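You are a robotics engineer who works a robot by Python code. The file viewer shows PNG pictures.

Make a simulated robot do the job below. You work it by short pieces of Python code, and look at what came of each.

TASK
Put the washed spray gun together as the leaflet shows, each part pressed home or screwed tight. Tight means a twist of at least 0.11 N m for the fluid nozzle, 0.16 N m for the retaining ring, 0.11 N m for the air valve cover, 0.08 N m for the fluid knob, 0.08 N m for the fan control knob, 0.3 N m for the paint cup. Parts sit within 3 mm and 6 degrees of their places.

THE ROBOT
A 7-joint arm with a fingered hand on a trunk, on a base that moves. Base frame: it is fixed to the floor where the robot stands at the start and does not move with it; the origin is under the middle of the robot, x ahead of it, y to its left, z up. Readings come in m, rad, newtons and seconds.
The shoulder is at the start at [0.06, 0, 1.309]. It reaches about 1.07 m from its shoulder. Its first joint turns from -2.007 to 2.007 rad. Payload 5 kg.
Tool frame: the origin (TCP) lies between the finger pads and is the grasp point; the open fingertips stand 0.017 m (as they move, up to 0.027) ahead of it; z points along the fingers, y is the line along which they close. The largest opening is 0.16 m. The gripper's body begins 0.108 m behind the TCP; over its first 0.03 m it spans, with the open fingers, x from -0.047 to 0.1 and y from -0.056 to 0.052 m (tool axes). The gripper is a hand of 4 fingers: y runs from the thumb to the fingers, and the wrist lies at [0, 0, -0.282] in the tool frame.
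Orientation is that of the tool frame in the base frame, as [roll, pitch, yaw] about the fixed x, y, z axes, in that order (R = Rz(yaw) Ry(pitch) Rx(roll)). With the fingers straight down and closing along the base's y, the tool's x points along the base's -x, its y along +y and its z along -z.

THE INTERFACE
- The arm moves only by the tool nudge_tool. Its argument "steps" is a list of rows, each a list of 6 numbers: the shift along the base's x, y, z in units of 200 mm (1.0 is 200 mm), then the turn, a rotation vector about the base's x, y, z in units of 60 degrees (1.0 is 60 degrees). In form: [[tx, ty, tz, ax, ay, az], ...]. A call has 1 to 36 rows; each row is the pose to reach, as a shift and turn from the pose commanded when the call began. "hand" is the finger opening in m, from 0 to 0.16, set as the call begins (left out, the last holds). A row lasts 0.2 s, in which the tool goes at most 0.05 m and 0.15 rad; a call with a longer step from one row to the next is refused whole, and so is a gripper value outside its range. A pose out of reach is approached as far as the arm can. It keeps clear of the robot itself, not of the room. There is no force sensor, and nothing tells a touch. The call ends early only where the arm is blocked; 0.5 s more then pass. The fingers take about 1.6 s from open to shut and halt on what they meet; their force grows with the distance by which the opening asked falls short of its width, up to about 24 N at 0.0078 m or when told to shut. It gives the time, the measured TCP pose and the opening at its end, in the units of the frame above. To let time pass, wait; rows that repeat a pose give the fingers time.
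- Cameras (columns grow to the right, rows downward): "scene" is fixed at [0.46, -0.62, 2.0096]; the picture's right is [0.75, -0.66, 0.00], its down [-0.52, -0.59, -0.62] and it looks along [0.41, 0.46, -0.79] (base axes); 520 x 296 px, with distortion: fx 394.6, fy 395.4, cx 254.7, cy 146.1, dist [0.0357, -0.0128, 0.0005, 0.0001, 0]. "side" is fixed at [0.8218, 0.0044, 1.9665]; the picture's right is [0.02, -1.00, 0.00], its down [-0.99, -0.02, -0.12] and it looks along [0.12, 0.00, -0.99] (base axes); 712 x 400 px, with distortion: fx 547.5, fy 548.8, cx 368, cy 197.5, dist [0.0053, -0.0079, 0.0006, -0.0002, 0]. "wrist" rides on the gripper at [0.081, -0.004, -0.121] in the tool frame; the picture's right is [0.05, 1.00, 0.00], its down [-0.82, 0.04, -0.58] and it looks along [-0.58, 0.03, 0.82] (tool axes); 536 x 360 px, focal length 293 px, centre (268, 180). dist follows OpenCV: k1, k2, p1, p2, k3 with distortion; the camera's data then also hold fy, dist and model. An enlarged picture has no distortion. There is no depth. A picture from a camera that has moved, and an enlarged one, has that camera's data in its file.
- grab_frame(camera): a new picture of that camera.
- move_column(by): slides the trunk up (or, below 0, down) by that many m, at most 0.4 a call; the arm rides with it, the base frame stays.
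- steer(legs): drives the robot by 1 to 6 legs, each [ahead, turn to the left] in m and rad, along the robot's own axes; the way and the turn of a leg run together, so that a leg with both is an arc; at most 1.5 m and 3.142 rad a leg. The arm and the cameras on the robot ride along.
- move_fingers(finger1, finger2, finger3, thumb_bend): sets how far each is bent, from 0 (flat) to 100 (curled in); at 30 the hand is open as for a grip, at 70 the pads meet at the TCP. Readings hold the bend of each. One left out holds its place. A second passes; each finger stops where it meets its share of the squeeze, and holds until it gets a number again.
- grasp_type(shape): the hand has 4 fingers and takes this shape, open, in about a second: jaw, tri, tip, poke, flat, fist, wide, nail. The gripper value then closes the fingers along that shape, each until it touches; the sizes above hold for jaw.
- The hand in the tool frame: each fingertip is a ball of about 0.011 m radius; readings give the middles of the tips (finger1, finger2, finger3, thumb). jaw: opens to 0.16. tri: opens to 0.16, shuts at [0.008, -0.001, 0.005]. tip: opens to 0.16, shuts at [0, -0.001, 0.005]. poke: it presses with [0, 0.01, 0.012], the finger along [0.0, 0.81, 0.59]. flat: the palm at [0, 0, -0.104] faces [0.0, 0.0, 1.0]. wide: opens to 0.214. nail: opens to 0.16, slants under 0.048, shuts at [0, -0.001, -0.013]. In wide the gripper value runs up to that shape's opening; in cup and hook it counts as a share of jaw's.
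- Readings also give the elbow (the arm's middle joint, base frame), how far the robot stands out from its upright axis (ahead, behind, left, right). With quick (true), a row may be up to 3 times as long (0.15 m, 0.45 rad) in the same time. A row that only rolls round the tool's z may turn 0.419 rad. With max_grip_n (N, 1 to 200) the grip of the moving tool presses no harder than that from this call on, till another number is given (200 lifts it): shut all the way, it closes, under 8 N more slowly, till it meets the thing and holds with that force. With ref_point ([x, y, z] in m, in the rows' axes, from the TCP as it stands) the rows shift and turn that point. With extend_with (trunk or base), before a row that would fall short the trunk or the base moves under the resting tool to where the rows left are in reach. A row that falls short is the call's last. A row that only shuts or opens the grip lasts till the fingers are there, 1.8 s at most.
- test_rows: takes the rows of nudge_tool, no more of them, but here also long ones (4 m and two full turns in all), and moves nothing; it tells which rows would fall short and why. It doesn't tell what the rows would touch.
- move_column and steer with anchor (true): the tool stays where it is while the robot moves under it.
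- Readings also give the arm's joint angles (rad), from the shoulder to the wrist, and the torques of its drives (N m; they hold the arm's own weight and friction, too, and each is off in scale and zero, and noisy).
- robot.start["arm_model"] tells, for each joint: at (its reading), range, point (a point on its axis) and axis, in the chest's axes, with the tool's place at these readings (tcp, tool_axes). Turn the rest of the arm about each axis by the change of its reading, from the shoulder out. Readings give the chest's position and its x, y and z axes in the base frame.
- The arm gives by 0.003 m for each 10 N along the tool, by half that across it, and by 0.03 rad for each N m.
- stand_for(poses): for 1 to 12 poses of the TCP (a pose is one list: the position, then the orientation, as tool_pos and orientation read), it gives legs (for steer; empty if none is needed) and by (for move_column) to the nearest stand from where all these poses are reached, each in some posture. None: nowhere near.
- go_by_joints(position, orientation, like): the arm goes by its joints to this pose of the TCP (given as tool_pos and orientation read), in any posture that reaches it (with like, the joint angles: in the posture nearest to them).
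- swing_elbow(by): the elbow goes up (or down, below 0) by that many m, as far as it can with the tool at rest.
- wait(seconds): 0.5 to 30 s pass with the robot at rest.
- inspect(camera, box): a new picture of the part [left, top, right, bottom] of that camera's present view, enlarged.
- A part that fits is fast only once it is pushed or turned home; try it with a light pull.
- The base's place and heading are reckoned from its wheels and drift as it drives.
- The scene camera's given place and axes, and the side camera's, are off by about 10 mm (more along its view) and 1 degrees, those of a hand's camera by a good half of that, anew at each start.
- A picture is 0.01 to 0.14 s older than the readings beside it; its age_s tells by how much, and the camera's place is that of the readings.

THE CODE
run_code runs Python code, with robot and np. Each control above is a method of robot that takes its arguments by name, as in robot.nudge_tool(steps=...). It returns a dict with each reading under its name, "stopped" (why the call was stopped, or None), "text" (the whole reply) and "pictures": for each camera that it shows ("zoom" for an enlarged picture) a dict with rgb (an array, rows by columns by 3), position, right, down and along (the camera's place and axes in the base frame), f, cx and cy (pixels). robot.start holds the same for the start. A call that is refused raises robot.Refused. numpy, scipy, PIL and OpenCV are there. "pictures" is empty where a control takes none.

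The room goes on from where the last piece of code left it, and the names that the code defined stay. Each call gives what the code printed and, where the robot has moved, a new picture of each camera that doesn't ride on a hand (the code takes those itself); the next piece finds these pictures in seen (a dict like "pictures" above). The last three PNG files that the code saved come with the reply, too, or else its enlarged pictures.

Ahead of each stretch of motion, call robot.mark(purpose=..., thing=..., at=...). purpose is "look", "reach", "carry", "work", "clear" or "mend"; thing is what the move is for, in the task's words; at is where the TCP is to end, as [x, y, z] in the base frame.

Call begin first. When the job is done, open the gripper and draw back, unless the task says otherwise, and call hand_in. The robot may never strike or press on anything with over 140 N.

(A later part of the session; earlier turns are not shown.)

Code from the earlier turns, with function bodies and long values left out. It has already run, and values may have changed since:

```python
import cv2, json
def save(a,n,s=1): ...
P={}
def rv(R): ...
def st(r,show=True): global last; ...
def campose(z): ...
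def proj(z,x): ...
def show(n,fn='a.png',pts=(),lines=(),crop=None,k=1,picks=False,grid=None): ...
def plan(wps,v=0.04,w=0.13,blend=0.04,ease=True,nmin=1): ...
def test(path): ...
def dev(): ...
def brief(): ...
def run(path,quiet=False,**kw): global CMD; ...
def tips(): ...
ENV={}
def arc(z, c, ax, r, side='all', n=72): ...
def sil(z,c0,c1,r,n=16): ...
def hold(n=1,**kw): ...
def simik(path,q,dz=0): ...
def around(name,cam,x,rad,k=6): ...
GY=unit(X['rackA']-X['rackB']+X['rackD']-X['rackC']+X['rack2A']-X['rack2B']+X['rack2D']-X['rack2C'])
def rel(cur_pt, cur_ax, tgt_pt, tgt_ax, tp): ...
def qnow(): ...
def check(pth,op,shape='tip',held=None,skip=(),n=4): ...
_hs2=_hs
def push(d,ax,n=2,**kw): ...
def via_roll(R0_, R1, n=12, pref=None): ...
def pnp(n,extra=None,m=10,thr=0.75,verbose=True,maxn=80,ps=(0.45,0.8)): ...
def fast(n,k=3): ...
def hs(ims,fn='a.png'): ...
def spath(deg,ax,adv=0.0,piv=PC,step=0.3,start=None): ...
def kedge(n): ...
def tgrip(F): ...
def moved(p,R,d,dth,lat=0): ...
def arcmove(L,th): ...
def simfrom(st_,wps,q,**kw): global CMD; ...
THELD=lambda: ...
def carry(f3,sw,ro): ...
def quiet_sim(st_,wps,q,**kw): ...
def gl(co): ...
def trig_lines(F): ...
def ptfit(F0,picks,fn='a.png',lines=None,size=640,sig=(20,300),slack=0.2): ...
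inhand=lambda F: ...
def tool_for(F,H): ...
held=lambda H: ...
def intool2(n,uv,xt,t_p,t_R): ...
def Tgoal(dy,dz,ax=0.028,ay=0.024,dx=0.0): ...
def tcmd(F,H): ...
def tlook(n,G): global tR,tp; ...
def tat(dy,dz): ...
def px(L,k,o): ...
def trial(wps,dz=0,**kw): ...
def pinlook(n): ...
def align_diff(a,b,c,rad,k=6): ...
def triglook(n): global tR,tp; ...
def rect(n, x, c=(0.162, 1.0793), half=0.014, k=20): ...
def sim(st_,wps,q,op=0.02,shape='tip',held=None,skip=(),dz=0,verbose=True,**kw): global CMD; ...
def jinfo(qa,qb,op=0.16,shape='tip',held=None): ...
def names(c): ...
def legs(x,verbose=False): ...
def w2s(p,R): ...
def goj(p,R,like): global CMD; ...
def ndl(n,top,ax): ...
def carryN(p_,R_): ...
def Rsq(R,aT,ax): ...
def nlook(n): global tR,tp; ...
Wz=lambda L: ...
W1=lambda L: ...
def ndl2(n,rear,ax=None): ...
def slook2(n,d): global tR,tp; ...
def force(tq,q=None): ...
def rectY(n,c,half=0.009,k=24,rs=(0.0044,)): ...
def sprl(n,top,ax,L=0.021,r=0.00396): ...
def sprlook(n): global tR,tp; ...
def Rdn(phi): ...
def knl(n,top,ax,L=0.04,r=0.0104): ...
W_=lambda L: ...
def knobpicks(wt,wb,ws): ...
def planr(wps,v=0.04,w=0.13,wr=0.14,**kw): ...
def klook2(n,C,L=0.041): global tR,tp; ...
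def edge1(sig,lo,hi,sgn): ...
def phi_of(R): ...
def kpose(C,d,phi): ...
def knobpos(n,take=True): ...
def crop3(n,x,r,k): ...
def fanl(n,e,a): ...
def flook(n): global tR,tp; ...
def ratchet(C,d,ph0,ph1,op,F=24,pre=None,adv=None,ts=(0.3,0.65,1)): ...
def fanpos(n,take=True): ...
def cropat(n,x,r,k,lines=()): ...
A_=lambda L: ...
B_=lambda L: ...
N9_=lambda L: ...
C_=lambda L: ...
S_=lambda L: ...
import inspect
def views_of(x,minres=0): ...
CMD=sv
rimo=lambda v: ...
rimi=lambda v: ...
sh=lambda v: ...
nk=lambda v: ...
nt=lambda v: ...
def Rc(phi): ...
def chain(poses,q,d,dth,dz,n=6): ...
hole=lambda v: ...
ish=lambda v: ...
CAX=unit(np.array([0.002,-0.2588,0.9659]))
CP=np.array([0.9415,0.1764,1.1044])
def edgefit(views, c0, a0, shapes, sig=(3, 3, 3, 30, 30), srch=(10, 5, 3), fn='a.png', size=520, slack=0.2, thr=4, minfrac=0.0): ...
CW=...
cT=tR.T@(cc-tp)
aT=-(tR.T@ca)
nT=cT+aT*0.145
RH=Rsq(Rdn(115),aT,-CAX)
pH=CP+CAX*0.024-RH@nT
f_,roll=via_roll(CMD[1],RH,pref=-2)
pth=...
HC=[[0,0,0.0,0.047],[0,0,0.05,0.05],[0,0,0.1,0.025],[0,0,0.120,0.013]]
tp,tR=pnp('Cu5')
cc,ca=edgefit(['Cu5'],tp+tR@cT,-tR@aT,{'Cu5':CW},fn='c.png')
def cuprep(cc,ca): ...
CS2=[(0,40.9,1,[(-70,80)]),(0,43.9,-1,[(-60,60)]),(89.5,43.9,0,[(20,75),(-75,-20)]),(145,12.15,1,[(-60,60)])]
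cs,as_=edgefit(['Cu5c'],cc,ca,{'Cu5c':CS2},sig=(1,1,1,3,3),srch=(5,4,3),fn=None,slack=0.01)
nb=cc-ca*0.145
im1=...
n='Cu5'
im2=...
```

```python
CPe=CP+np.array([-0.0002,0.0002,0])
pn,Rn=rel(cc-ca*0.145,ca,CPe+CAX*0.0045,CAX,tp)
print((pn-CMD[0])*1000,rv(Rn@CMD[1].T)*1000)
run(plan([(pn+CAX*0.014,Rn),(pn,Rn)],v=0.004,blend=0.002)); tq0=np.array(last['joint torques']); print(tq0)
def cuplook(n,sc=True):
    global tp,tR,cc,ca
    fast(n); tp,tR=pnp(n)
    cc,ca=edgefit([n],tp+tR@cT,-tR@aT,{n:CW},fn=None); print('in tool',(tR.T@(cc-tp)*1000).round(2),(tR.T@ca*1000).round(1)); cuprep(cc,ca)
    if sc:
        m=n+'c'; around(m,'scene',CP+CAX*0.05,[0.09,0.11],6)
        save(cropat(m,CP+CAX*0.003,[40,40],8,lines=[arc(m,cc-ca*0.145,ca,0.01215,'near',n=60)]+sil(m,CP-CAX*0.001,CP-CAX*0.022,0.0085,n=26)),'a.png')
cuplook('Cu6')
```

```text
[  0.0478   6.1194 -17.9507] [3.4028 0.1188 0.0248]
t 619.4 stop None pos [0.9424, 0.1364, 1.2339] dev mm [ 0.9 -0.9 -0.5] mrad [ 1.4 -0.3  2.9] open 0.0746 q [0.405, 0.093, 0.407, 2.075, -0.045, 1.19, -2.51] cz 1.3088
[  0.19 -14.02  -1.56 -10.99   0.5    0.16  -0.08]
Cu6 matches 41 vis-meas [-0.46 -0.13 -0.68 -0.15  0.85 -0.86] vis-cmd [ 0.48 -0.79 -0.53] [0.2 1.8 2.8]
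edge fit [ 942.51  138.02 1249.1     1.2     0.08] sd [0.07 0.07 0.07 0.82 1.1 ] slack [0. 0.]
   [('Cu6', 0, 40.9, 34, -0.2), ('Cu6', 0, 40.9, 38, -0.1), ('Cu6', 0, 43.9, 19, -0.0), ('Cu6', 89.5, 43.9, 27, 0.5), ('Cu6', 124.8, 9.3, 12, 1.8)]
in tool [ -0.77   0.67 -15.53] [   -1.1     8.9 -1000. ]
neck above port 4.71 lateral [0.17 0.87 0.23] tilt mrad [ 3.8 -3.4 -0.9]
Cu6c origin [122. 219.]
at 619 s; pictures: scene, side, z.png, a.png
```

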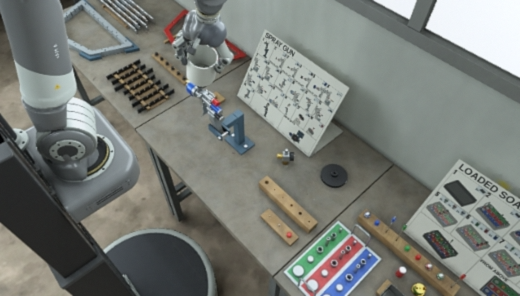

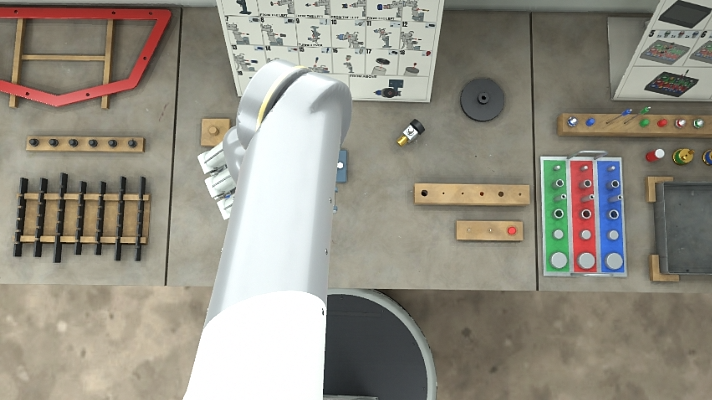

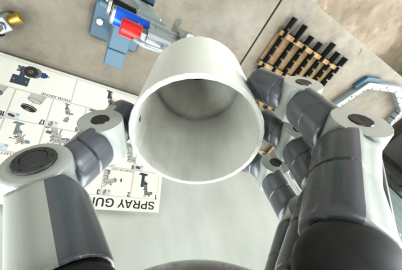

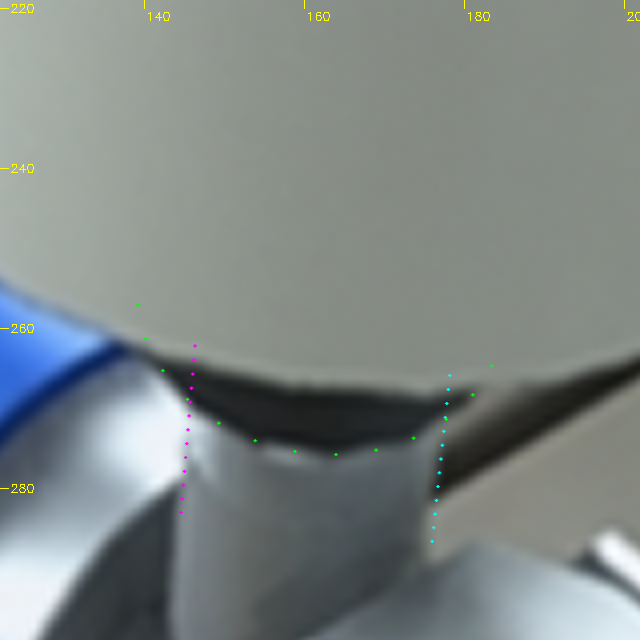

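```python
pn=CMD[0]+np.array([-0.0003,-0.0005,-0.00013])
run([(pn-CAX*d/1000,CMD[1]) for d in(1.5,4,6.5,9)]); print(force(np.array(last['joint torques'])-tq0))
cuplook('Cu7')
```

```text
t 620.5 stop None pos [0.9417, 0.1399, 1.2249] dev mm [ 0.5  0.8 -0.7] mrad [-0.5 -1.2  2.7] open 0.0746 q [0.4, 0.101, 0.408, 2.091, -0.037, 1.159, -2.499] cz 1.3088
(array([-1.4, -0.1,  0.7]), array([ 0.01, -0.11, -0.02,  0.12,  0.15, -0.19,  0.04]))
Cu7 matches 40 vis-meas [-0.95 -0.78  0.04 -0.94  1.32 -0.2 ] vis-cmd [-0.46 -0.26 -0.58] [-1.6  0.9  3.1]
edge fit [ 941.17  140.37 1240.24   -3.2     0.38] sd [0.07 0.07 0.07 0.8  1.05] slack [0. 0.]
   [('Cu7', 0, 40.9, 35, -0.3), ('Cu7', 0, 40.9, 38, -0.1), ('Cu7', 0, 43.9, 21, -0.1), ('Cu7', 89.5, 43.9, 30, 0.7), ('Cu7', 124.8, 9.3, 16, 2.0)]
in tool [ -0.68   0.67 -15.56] [   2.8   11.  -999.9]
neck above port -4.46 lateral [-0.41  0.53  0.14] tilt mrad [-1.4 -1.3 -0.4]
Cu7c origin [122. 219.]
at 620 s; pictures: scene, side, z.png, a.png
```

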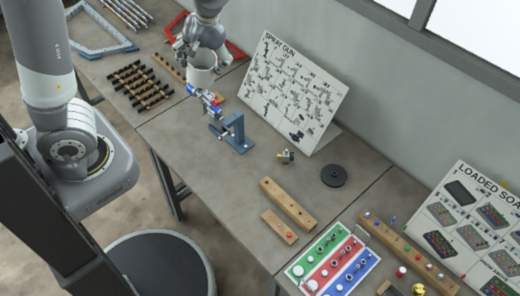

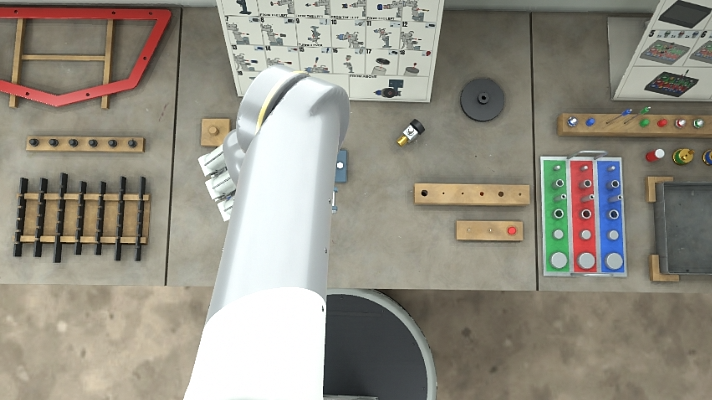

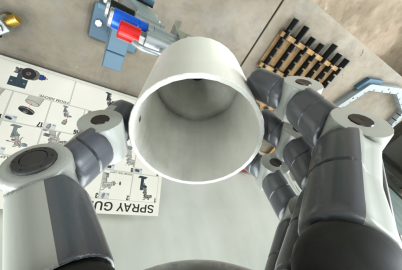

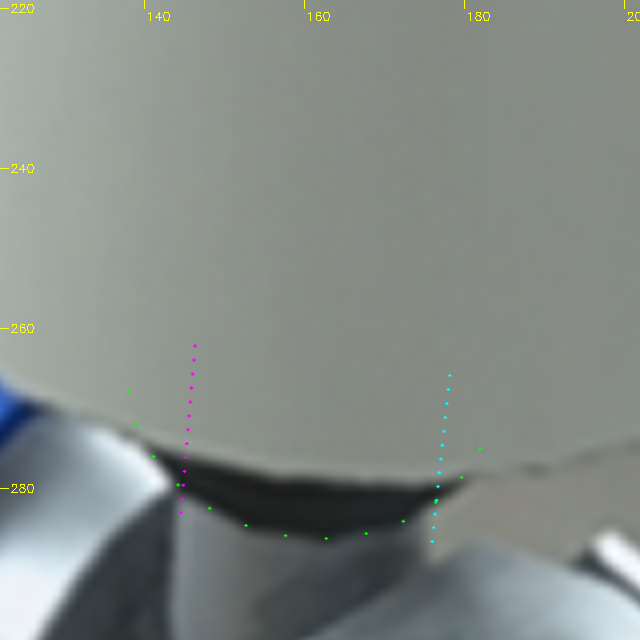

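```python
push(3.5,-CAX,2); print(force(np.array(last['joint torques'])-tq0))
cuplook('Cu8',sc=False)
```

```text
t 621.2 stop None pos [0.9421, 0.1401, 1.2214] dev mm [ 0.9  0.1 -0.8] mrad [-0.5 -1.2  2.7] open 0.0746 q [0.398, 0.106, 0.408, 2.094, -0.033, 1.147, -2.496] cz 1.3088
(array([-2.1, -1.4, -0.3]), array([-0.23,  0.01, -0.26, -0.01,  0.04,  0.04,  0.02]))
Cu8 matches 40 vis-meas [-0.81 -0.45  0.05 -0.3   1.17 -1.11] vis-cmd [-0.14 -0.51 -0.69] [-1.4  0.4  3.1]
edge fit [ 941.53  141.21 1236.7    -1.65    2.09] sd [0.07 0.07 0.07 0.76 0.99] slack [0. 0.]
   [('Cu8', 0, 40.9, 35, -0.3), ('Cu8', 0, 40.9, 38, -0.0), ('Cu8', 0, 43.9, 21, -0.3), ('Cu8', 89.5, 43.9, 30, 0.5), ('Cu8', 124.8, 9.3, 13, 2.0)]
in tool [ -0.81   0.8  -15.46] [   0.7   11.9 -999.9]
neck above port -8.1 lateral [-0.19  0.22  0.06] tilt mrad [-0.3  0.1  0. ]
at 621 s; pictures: scene, side, z.png
```

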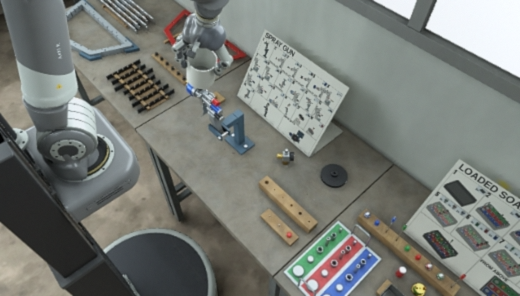

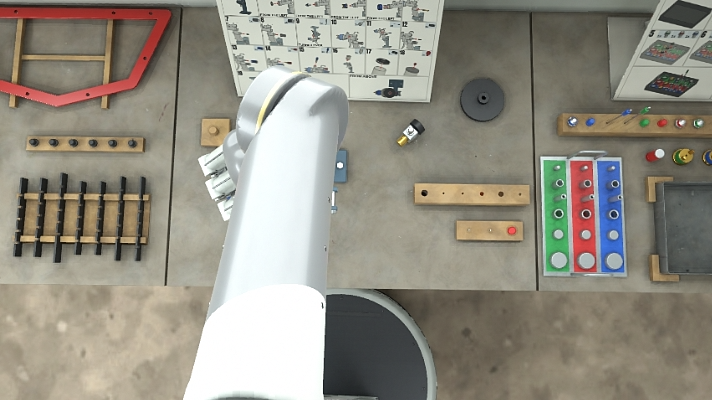

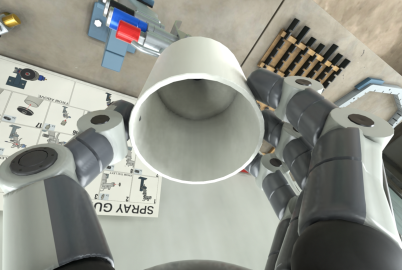

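```python
push(2.5,-CAX,2); print(force(np.array(last['joint torques'])-tq0))
cuplook('Cu9',sc=False)
```

```text
t 621.8 stop None pos [0.942, 0.1402, 1.2211] dev mm [ 0.8 -0.5  1.3] mrad [-1.8 -0.7  3.6] open 0.0746 q [0.398, 0.106, 0.408, 2.096, -0.031, 1.143, -2.494] cz 1.3089
(array([-5.1, -2. , -5.2]), array([ 0.16, -0.15,  0.07,  0.2 ,  0.33, -0.28, -0.06]))
Cu9 matches 39 vis-meas [-0.27 -0.08  0.02 -0.25  0.08 -0.77] vis-cmd [ 0.26 -1.18  1.42] [-0.8 -0.3  2.9]
edge fit [ 942.02  141.05 1236.75    0.49    2.89] sd [0.07 0.07 0.07 0.73 0.94] slack [0. 0.]
   [('Cu9', 0, 40.9, 37, -0.2), ('Cu9', 0, 40.9, 38, 0.2), ('Cu9', 0, 43.9, 20, -0.3), ('Cu9', 89.5, 43.9, 30, 0.3), ('Cu9', 124.8, 9.3, 8, 2.3)]
in tool [ -0.89   0.74 -15.83] [  -1.6   11.7 -999.9]
neck above port -8.01 lateral [0.09 0.07 0.02] tilt mrad [1.  0.3 0.1]
at 622 s; pictures: scene, side, z.png
```

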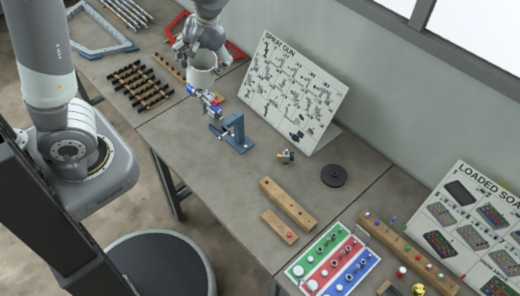

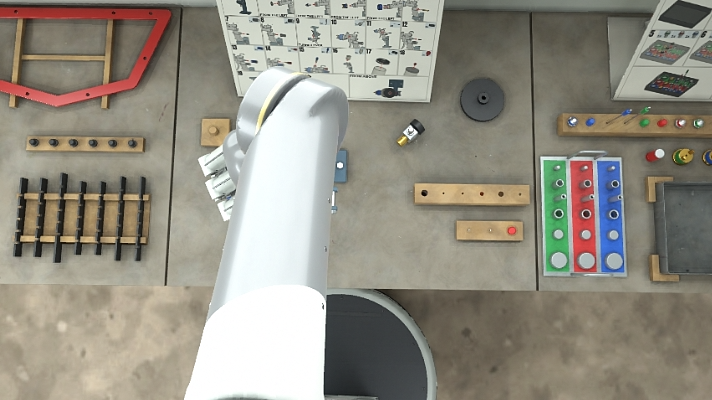

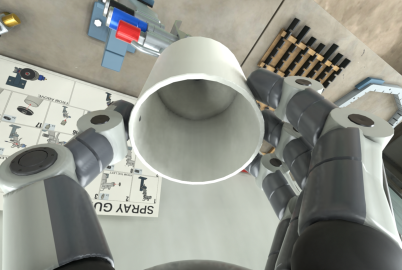

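```python
robot.mark(purpose='work',thing='paint cup',at=list(CMD[0]-CAX*0.001))
# turn about the port's axis as the command sees it
cT=tR.T@(cc-tp); aT=-(tR.T@ca); pivC=cT+aT*0.02; print(pivC,aT)
axc=CMD[1]@aT; print(axc)
pth=spath(300,-CAX,adv=0.8,piv=pivC,step=0.3)
print(test(pth[:1]) if False else '', len(pth)); ql,el=simik(pth,qnow()); print(ql[-1].round(2),el.max())
run(pth,quick=True,max_grip_n=13); tips(); print(last['joint torques'],force(np.array(last['joint torques'])-tq0))
cuplook('Cu10',sc=True)
```

```text
[-0.0009  0.0005  0.0042] [ 0.0016 -0.0117  0.9999]
[-0.0026  0.2593 -0.9658]
 18
[ 0.08  0.11  0.08  2.09 -0.01  1.16  2.72] 5.766125772560773e-07
t 625.8 stop None pos [0.9413, 0.1415, 1.2198] dev mm [-0.9  0.6  0.8] mrad [ 3.1 -0.4  0.7] open 0.075 q [0.033, 0.106, 0.03, 2.087, -0.002, 1.166, 2.704] cz 1.3095
tips [[0.0301, 0.0415, 0.0066], [-0.0002, 0.0523, 0.0064], [-0.0306, 0.0428, 0.0054], [0.0001, -0.0521, 0.0039]] bend [55.0, 49.0, 54.0, 50.0] open 0.075
[0.39, -13.6, -2.76, -8.98, -0.14, -0.14, -0.1] (array([-2.8, -2.2, -1.2]), array([-0.55, -0.31, -0.42,  0.31,  0.06, -0.6 , -0.02]))
Cu10 matches 34 vis-meas [-0.29 -0.39  0.46 -0.16 -1.59  5.01] vis-cmd [-0.78 -0.51  1.31] [ 1.6 -2.   5.8]
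edge fit [ 941.35  141.93 1236.02   -1.58    4.15] sd [0.07 0.06 0.07 1.04 0.65] slack [-0.  0.]
   [('Cu10', 0, 40.9, 33, -0.1), ('Cu10', 0, 40.9, 38, 0.0), ('Cu10', 0, 43.9, 19, -0.2), ('Cu10', 89.5, 43.9, 27, -0.0), ('Cu10', 124.8, 9.3, 0, None)]
in tool [ -0.97   0.36 -15.98] [  -5.6   13.6 -999.9]
neck above port -8.94 lateral [-0.23  0.33  0.09] tilt mrad [-1.3  2.8  0.7]
Cu10c origin [122. 219.]
at 626 s; pictures: scene, side, z.png, a.png
```

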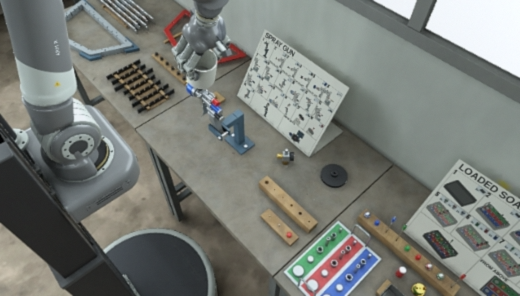

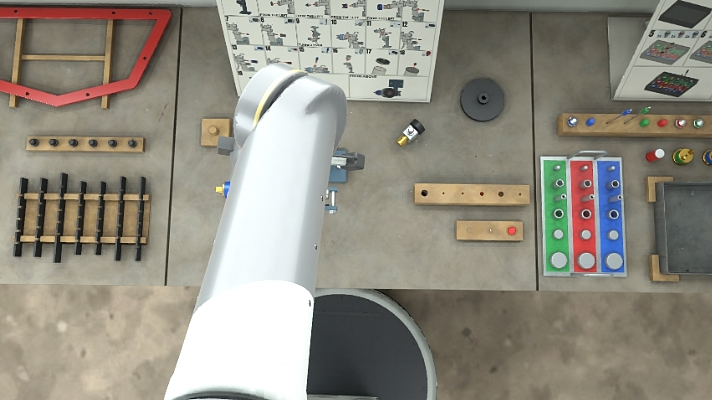

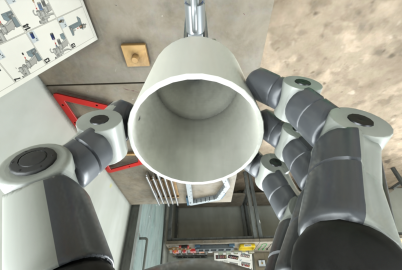

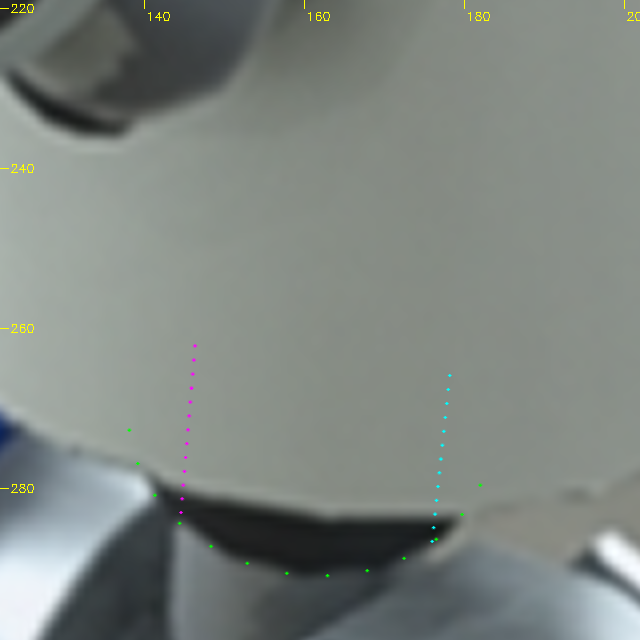

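```python
def cupstroke(name,back,fwd,F=13,adv=None,lift=0.0,step=0.3):
    hold(1,hand=0.108,quiet=True)
    run(spath(-back,-CAX,adv=-lift,piv=pivC,step=0.41),quick=True,quiet=True); brief()
    hold(1,hand=0.05,max_grip_n=F,quiet=True); t0=np.array(last['joint torques']); d0=dev(); tips()
    run(spath(fwd,-CAX,adv=fwd/360 if adv is None else adv,piv=pivC,step=step),quick=True); tips(); print('tq',t0,last['joint torques'])
    cuplook(name,sc=False)
cupstroke('Cu11',315,315)
```

```text
t 630.8 stop None pos [0.9417, 0.1403, 1.2179] dev mm [ 0.3 -0.5 -1.1] mrad [2.6 0.7 7.4] open 0.1046 q [0.433, 0.117, 0.443, 2.094, -0.037, 1.143, -2.759] cz 1.3091
tips [[0.0299, 0.0428, 0.0062], [0.0006, 0.0525, 0.006], [-0.0299, 0.0452, 0.0064], [0.0, -0.056, 0.004]] bend [54.0, 49.0, 53.0, 48.0] open 0.0794
t 636.2 stop None pos [0.9416, 0.1403, 1.2177] dev mm [-0.6 -0.8 -0.5] mrad [-1.5  3.9  0.7] open 0.0748 q [0.038, 0.11, 0.038, 2.089, -0.007, 1.161, 2.712] cz 1.3091
tips [[0.0293, 0.0407, 0.0068], [0.0011, 0.0514, 0.007], [-0.0295, 0.0425, 0.0058], [0.0004, -0.0527, 0.0038]] bend [55.0, 50.0, 54.0, 50.0] open 0.0748
tq [  1.52 -13.57  -2.63 -11.24   0.09  -0.23  -0.14] [0.58, -15.33, -1.95, -9.57, 0.8, 0.41, -0.08]
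Cu11 matches 35 vis-meas [-0.11  0.18 -0.08  0.26  0.29 -0.78] vis-cmd [-0.88 -1.04 -0.58] [-1.7  4.8  0.1]
edge fit [ 941.69  141.73 1235.35   -5.81    0.72] sd [0.07 0.07 0.07 1.05 0.7 ] slack [-0.  0.]
   [('Cu11', 0, 40.9, 34, -0.0), ('Cu11', 0, 40.9, 38, 0.2), ('Cu11', 0, 43.9, 21, -0.5), ('Cu11', 89.5, 43.9, 25, -0.1), ('Cu11', 124.8, 9.3, 0, None)]
in tool [ -1.58   0.1  -17.96] [  -1.8   17.6 -999.8]
neck above port -9.54 lateral [-0.03  0.01  0.  ] tilt mrad [-0.4  2.6  0.7]
at 636 s; pictures: scene, side, z.png
```

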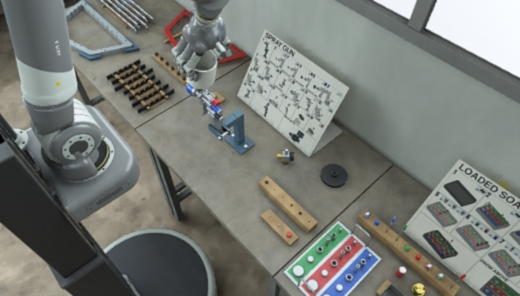

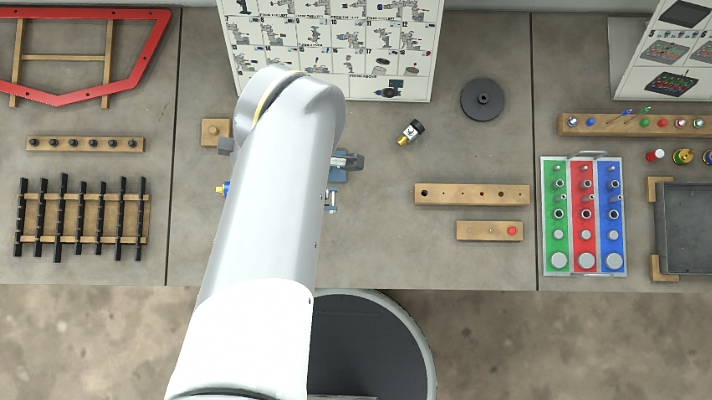

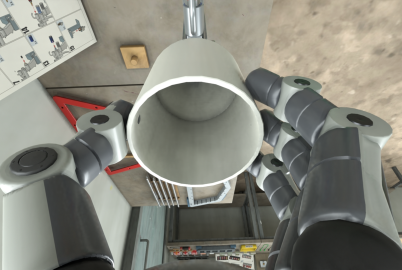

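```python
cupstroke('Cu12',315,315)
```

```text
t 644.9 stop None pos [0.9411, 0.14, 1.2178] dev mm [-0.3 -1.  -0.4] mrad [0.5 1.6 2.2] open 0.1039 q [0.417, 0.115, 0.433, 2.1, -0.037, 1.134, -2.744] cz 1.3086
tips [[0.03, 0.0428, 0.006], [-0.0005, 0.052, 0.0063], [-0.0296, 0.0436, 0.0058], [0.0, -0.0576, 0.0043]] bend [54.0, 49.0, 54.0, 47.0] open 0.0815
t 650.4 stop None pos [0.9412, 0.1412, 1.2161] dev mm [-1.  -0.1 -1.2] mrad [-2.4  4.9 -2. ] open 0.0744 q [0.019, 0.113, 0.021, 2.093, -0.003, 1.152, 2.717] cz 1.3087
tips [[0.0295, 0.0411, 0.0057], [-0.0001, 0.0505, 0.0065], [-0.0301, 0.042, 0.0061], [-0.0011, -0.0532, 0.0044]] bend [55.0, 50.0, 54.0, 50.0] open 0.0744
tq [  1.23 -13.11  -2.46 -11.12   0.13  -0.16  -0.08] [0.33, -16.31, -2.35, -12.02, 0.97, -0.31, -0.11]
Cu12 matches 35 vis-meas [ 0.11 -0.3   0.49 -0.04 -0.05 -0.9 ] vis-cmd [-1.01 -0.88 -1.26] [-4.3  3.5 -3.3]
edge fit [ 941.63  142.26 1234.26   -4.2    -1.51] sd [0.08 0.07 0.07 1.07 0.67] slack [-0.  0.]
   [('Cu12', 0, 40.9, 32, -0.1), ('Cu12', 0, 40.9, 38, -0.0), ('Cu12', 0, 43.9, 20, 0.1), ('Cu12', 89.5, 43.9, 26, 0.1), ('Cu12', 124.8, 9.3, 0, None)]
in tool [ -1.8    0.01 -18.35] [   0.3   15.8 -999.9]
neck above port -10.73 lateral [-0.01  0.19  0.05] tilt mrad [-0.9  2.9  0.8]
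at 650 s; pictures: scene, side, z.png
```

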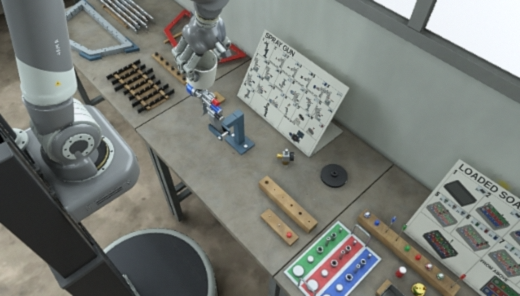

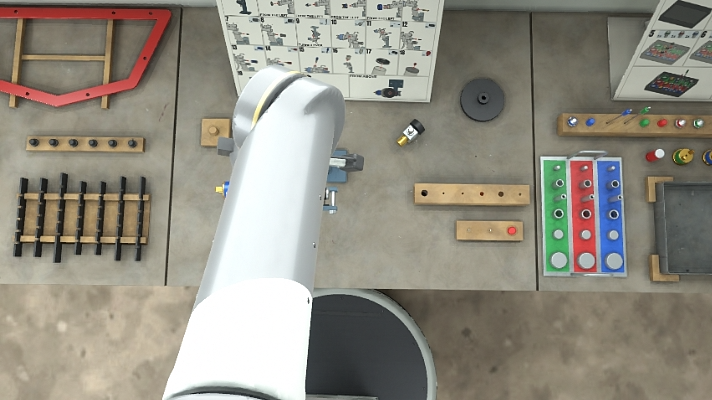

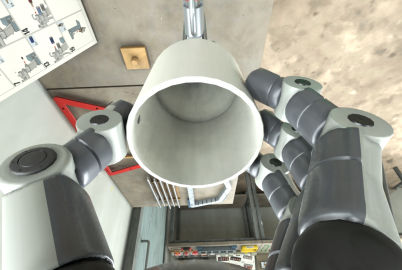

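```python
cupstroke('Cu13',315,168,step=0.27)
```

```text
t 655.2 stop None pos [0.9425, 0.1422, 1.2173] dev mm [ 1.1  1.  -0. ] mrad [-2.3  1.9  6.9] open 0.1079 q [0.417, 0.122, 0.438, 2.096, -0.04, 1.134, -2.744] cz 1.3094
tips [[0.0306, 0.0418, 0.0062], [-0.0011, 0.051, 0.0064], [-0.0295, 0.0417, 0.0063], [0.0001, -0.0538, 0.0041]] bend [55.0, 50.0, 55.0, 50.0] open 0.0749
t 659.6 stop None pos [0.9427, 0.1422, 1.2169] dev mm [ 0.9 -1.1 -0.5] mrad [ -0.3 -13.3  24.2] open 0.0749 q [0.199, 0.096, 0.218, 2.112, -0.01, 1.105, 0.168] cz 1.3094
tips [[0.0298, 0.0401, 0.0062], [0.0005, 0.0495, 0.0063], [-0.0302, 0.043, 0.0082], [0.0001, -0.0538, 0.0041]] bend [56.0, 50.0, 54.0, 50.0] open 0.0749
tq [  1.39 -14.92  -2.46 -11.28  -0.02  -0.36  -0.11] [1.58, -14.58, -3.13, -8.59, 0.72, 1.05, 0.86]
Cu13 matches 56 vis-meas [ 0.08  0.12 -0.13 -0.14 -0.16 -1.35] vis-cmd [ 1.07 -0.3  -0.5 ] [  0.3 -12.7  22.2]
edge fit [ 943.37  142.54 1235.08   30.36    9.46] sd [0.1  0.1  0.1  1.22 1.18] slack [0. 0.]
   [('Cu13', 0, 40.9, 13, 0.1), ('Cu13', 0, 40.9, 13, 1.1), ('Cu13', 0, 43.9, 21, -0.6), ('Cu13', 89.5, 43.9, 31, 0.2), ('Cu13', 124.8, 9.3, 0, None)]
in tool [  0.03   0.93 -18.92] [  24.1   30.5 -999.2]
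neck above port -9.97 lateral [-1.75 -0.23 -0.06] tilt mrad [23.1  9.1  2.1]
at 660 s; pictures: scene, side, z.png
```

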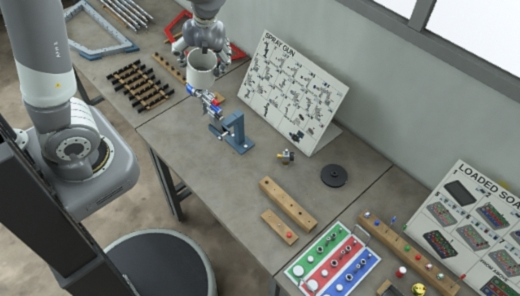

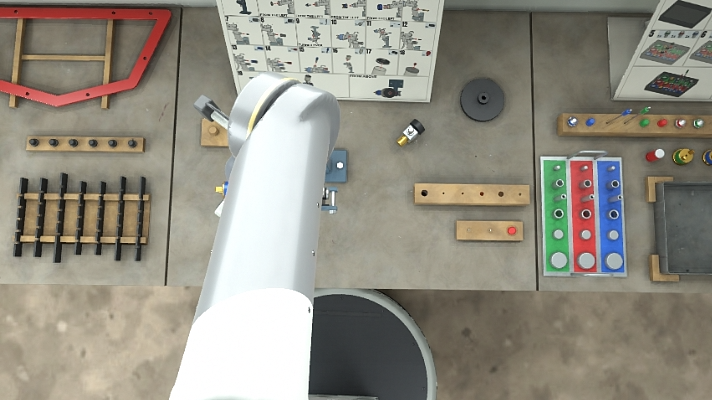

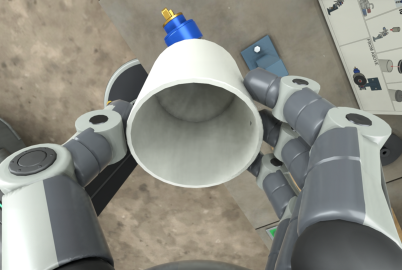

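```python
robot.mark(purpose='clear',thing='paint cup',at=list(CMD[0]+CAX*0.07))
hold(1,hand=0.115); print(last['joint torques'])
n='Cu14'; fast(n); tp,tR=pnp(n)
RIM=CP+CAX*(0.145-0.011)
cc,ca=edgefit([n],RIM,CAX,{n:CW},fn='a.png'); cuprep(cc,ca)
around('Cu14c','scene',CP+CAX*0.05,[0.09,0.11],6)
cs,as_=edgefit(['Cu14c'],RIM,CAX,{'Cu14c':CS2},sig=(0.7,0.7,0.7,10,10),srch=(8,4,3),fn='b.png',slack=0.01); cuprep(cs,as_)
```

```text
t 661.1 stop None pos [0.943, 0.1431, 1.2166] dev mm [ 1.2 -0.2 -0.8] mrad [-1.4 -5.  -2.5] open 0.1125 q [0.197, 0.094, 0.216, 2.114, -0.01, 1.107, 0.19] cz 1.3094
[0.52, -14.28, -1.91, -10.62, 0.32, 0.05, -0.18]
Cu14 matches 55 vis-meas [-0.46  0.01 -0.57  0.63  0.3   0.49] vis-cmd [-0.05 -0.59 -0.52] [-0.1 -4.7 -0.5]
edge fit [ 941.57  141.64 1233.92   -1.11   -2.8 ] sd [0.07 0.07 0.08 0.88 0.76] slack [-0.  0.]
   [('Cu14', 0, 40.9, 35, -0.1), ('Cu14', 0, 40.9, 24, 0.7), ('Cu14', 0, 43.9, 21, -0.6), ('Cu14', 89.5, 43.9, 31, -0.1), ('Cu14', 124.8, 9.3, 0, None)]
neck above port -10.9 lateral [-0.03  0.34  0.09] tilt mrad [-1.1 -2.7 -0.7]
edge fit [ 941.61  142.26 1233.96    0.42    2.11] sd [0.32 0.52 0.56 1.33 1.27] slack [-0. -0.]
   [('Cu14c', 0, 40.9, 38, -0.0), ('Cu14c', 0, 43.9, 31, -0.0), ('Cu14c', 89.5, 43.9, 21, -0.0), ('Cu14c', 145, 12.15, 30, -0.0)]
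neck above port -11.01 lateral [-0.22  0.24  0.06] tilt mrad [0.4 2.  0.5]
at 661 s; pictures: scene, side, z.png, a.png, b.png
```

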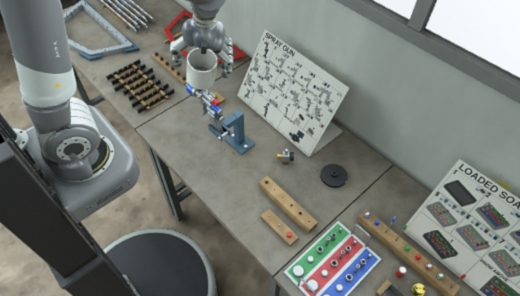

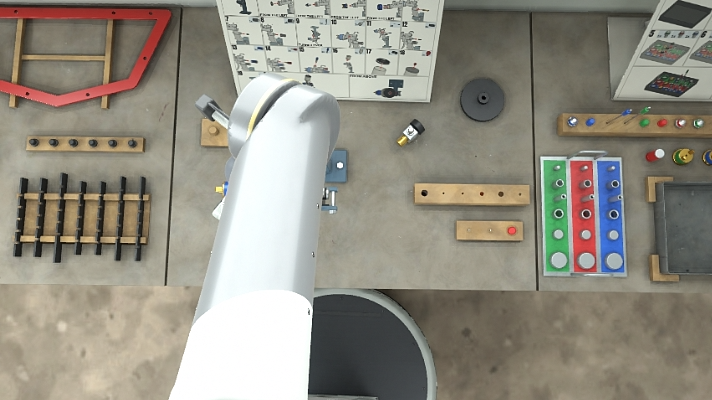

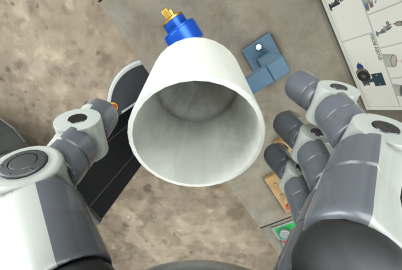

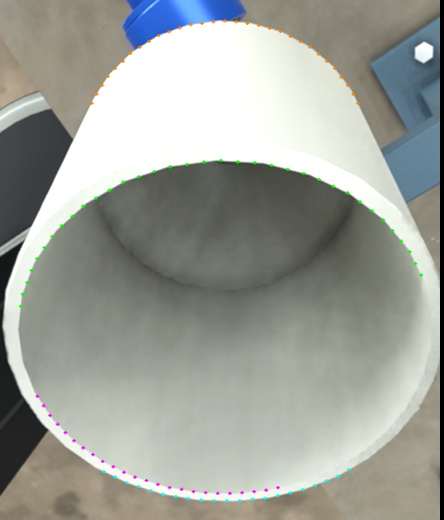

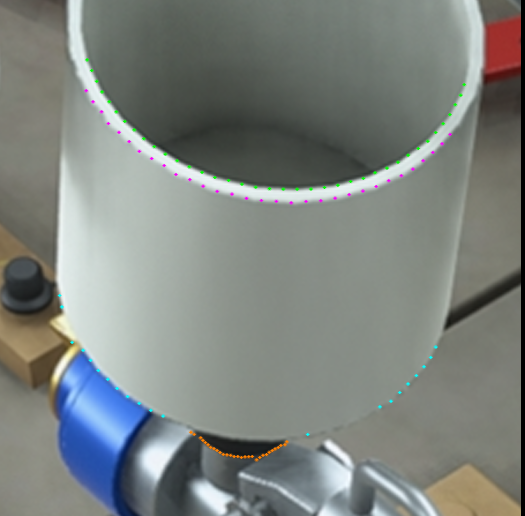

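```python
RIM=np.array([0.9416,0.1419,1.2339])
ENV['cup_in']=('c',RIM-CAX*0.07,RIM-CAX*0.02,0.049); ENV.pop('filter_in')
xl=np.array([1.184,-0.243,0.812])
around('Ld0s','side',xl,[0.06,0.06],6); around('Ld0c','scene',xl,[0.06,0.05],6)
hs([show('Ld0s',None,k=2.4,grid=20),show('Ld0c',None,k=4,grid=20)],'a.png')
o=[]
for n,z in P.items():
    try:
        if z['cam']!='wrist' or z['rgb'].shape[1]<1500: continue
        p,R=campose(z); c=(xl-p)@R; uv=proj(n,xl)
        if c[2]>0 and 80<uv[0]<1530 and 60<uv[1]<1020: o.append((n,np.degrees(np.arcsin((p-xl)[2]/np.linalg.norm(p-xl))).round(),np.linalg.norm(p-xl).round(2),uv.round()))
    except Exception as e: pass
o.sort(key=lambda a:a[1]); print([(a,int(b),float(c)) for a,b,c,d in o[:30]])
ims=[cv2.resize(cropat(n,xl,[0.075*879/D,0.075*879/D],2),(320,320)) for n,_,D,_ in o[:12]]
save(np.vstack([np.hstack(ims[:6]),np.hstack(ims[6:12])]),'b.png')
```

```text
[('Tr4', 18, 0.7), ('Tr1', 20, 0.67), ('Tr2', 20, 0.67), ('Tr3', 20, 0.67), ('Pn6', 22, 0.71), ('Pn13', 22, 0.7), ('Pn7', 23, 0.7), ('Pn8', 23, 0.69), ('Pn9', 23, 0.68), ('Pn10', 23, 0.68), ('Pn11', 23, 0.68), ('Pn12', 23, 0.68), ('P2', 24, 0.39), ('P6', 24, 0.39), ('R4', 25, 0.78), ('R5', 25, 0.78), ('S1', 26, 0.41), ('S4', 26, 0.41), ('B5', 26, 0.77), ('B10', 26, 0.72), ('B13', 26, 0.71), ('D4', 26, 0.77), ('E0', 26, 0.77), ('A1', 27, 0.76), ('A2', 27, 0.73), ('B6', 27, 0.75), ('B7', 27, 0.74), ('B8', 27, 0.74), ('B11', 27, 0.74), ('B16', 27, 0.74)]
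Tr4 origin [378. 650.]
Tr1 origin [329. 708.]
Tr2 origin [316. 709.]
Tr3 origin [331. 707.]
Pn6 origin [294. 638.]
Pn13 origin [292. 645.]
Pn7 origin [289. 651.]
Pn8 origin [277. 669.]
Pn9 origin [268. 685.]
Pn10 origin [266. 688.]
Pn11 origin [266. 687.]
Pn12 origin [268. 685.]
at 661 s; pictures: a.png, b.png
```

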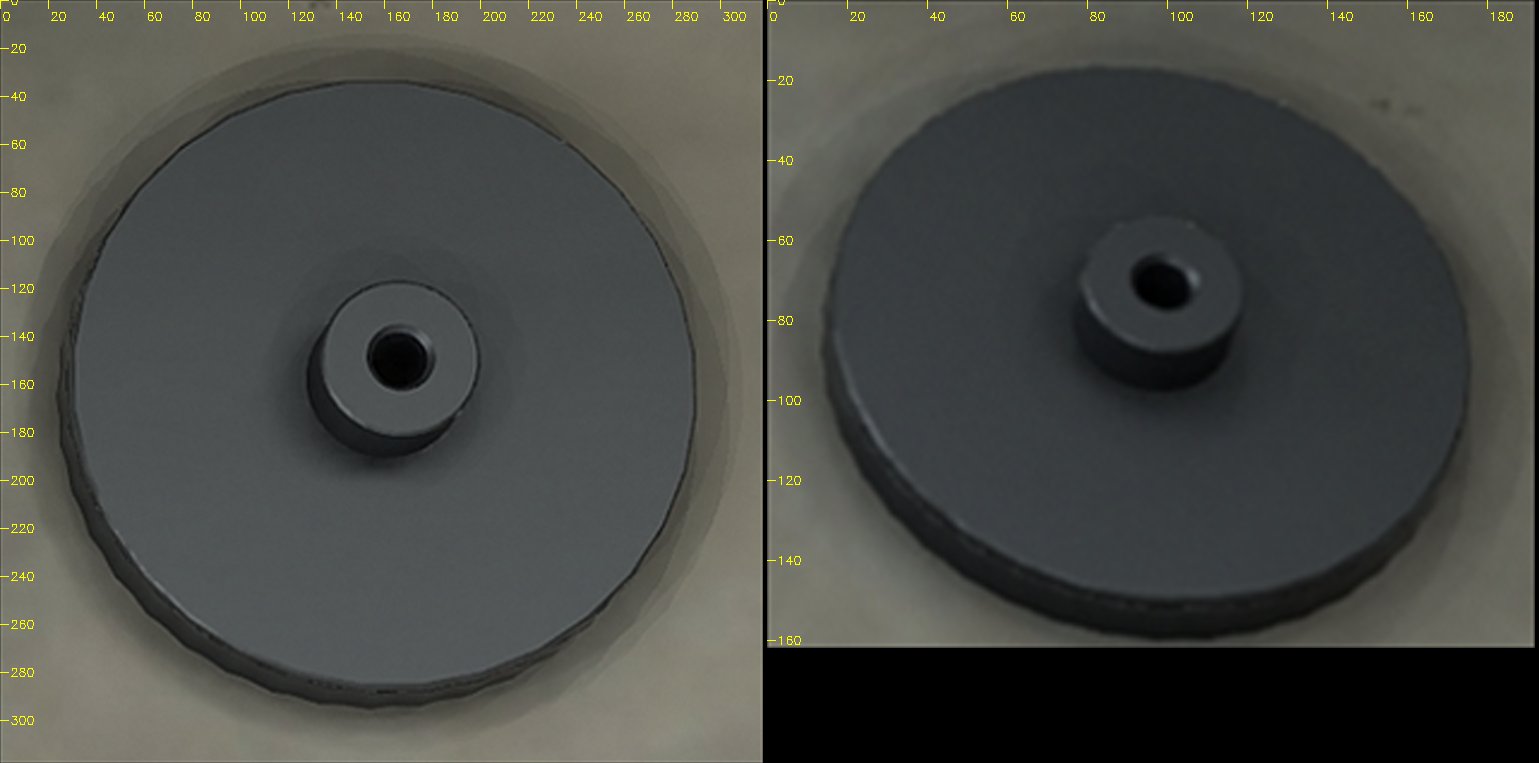

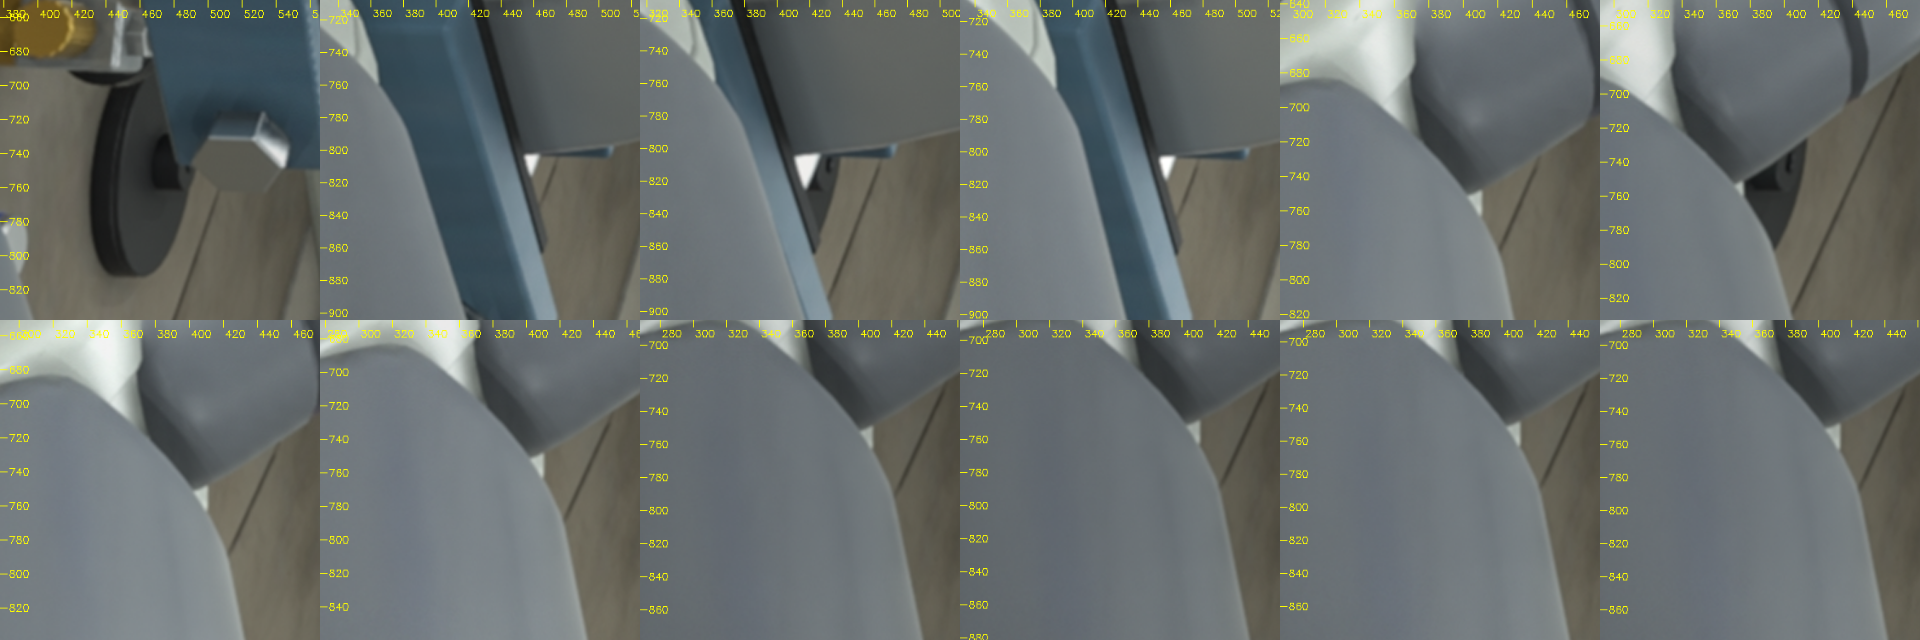

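```python
o.sort(key=lambda a:a[2]); print([(a,int(b),float(c)) for a,b,c,d in o[:14]])
ims=[]
for n,_,D,_ in o[:8]:
    im=cropat(n,xl,[0.075*879/D,0.075*879/D],480/(0.15*879/D)); ims.append(cv2.resize((255*(im/255.)**0.6).astype(np.uint8),(480,480)))
save(np.vstack([np.hstack(ims[:4]),np.hstack(ims[4:8])]),'b.png')
```

```text
[('K2', 36, 0.25), ('K1', 40, 0.27), ('F2', 28, 0.33), ('F1', 32, 0.35), ('F4', 32, 0.35), ('V1', 40, 0.35), ('V4', 43, 0.36), ('P2', 24, 0.39), ('P6', 24, 0.39), ('N2', 39, 0.39), ('S1', 26, 0.41), ('S4', 26, 0.41), ('N4', 44, 0.43), ('N1', 48, 0.45)]
K2 origin [812. 534.]
K1 origin [808. 491.]
F2 origin [309. 740.]
F1 origin [348. 676.]
F4 origin [350. 679.]
V1 origin [1318.  319.]
V4 origin [1287.  298.]
P2 origin [ 68. 806.]
at 661 s; pictures: b.png
```

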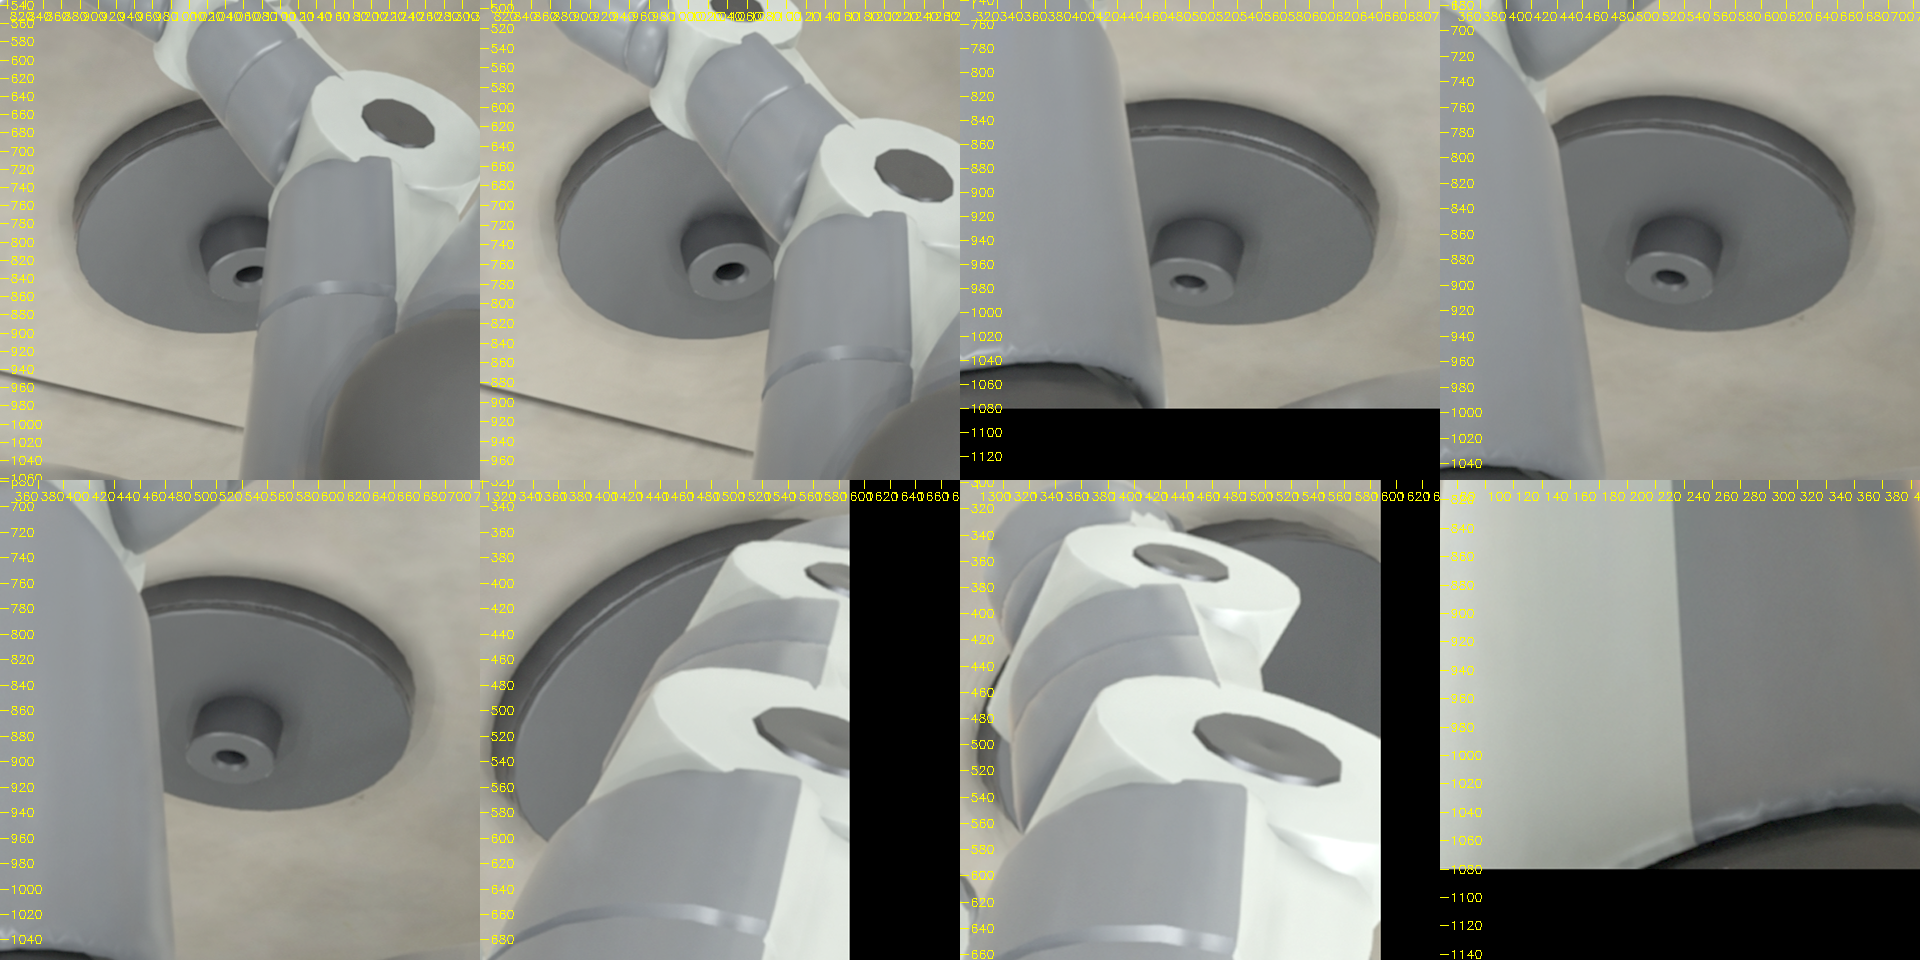

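```python
def gam(im,g=0.55): return (255*(im/255.)**g).astype(np.uint8)
hs([gam(show('F1',None,crop=(440,735,690,950),k=3.6,grid=20)),gam(show('K1',None,crop=(870,590,1120,850),k=3.6,grid=20))],'a.png')
```

```text
at 661 s; pictures: a.png
```

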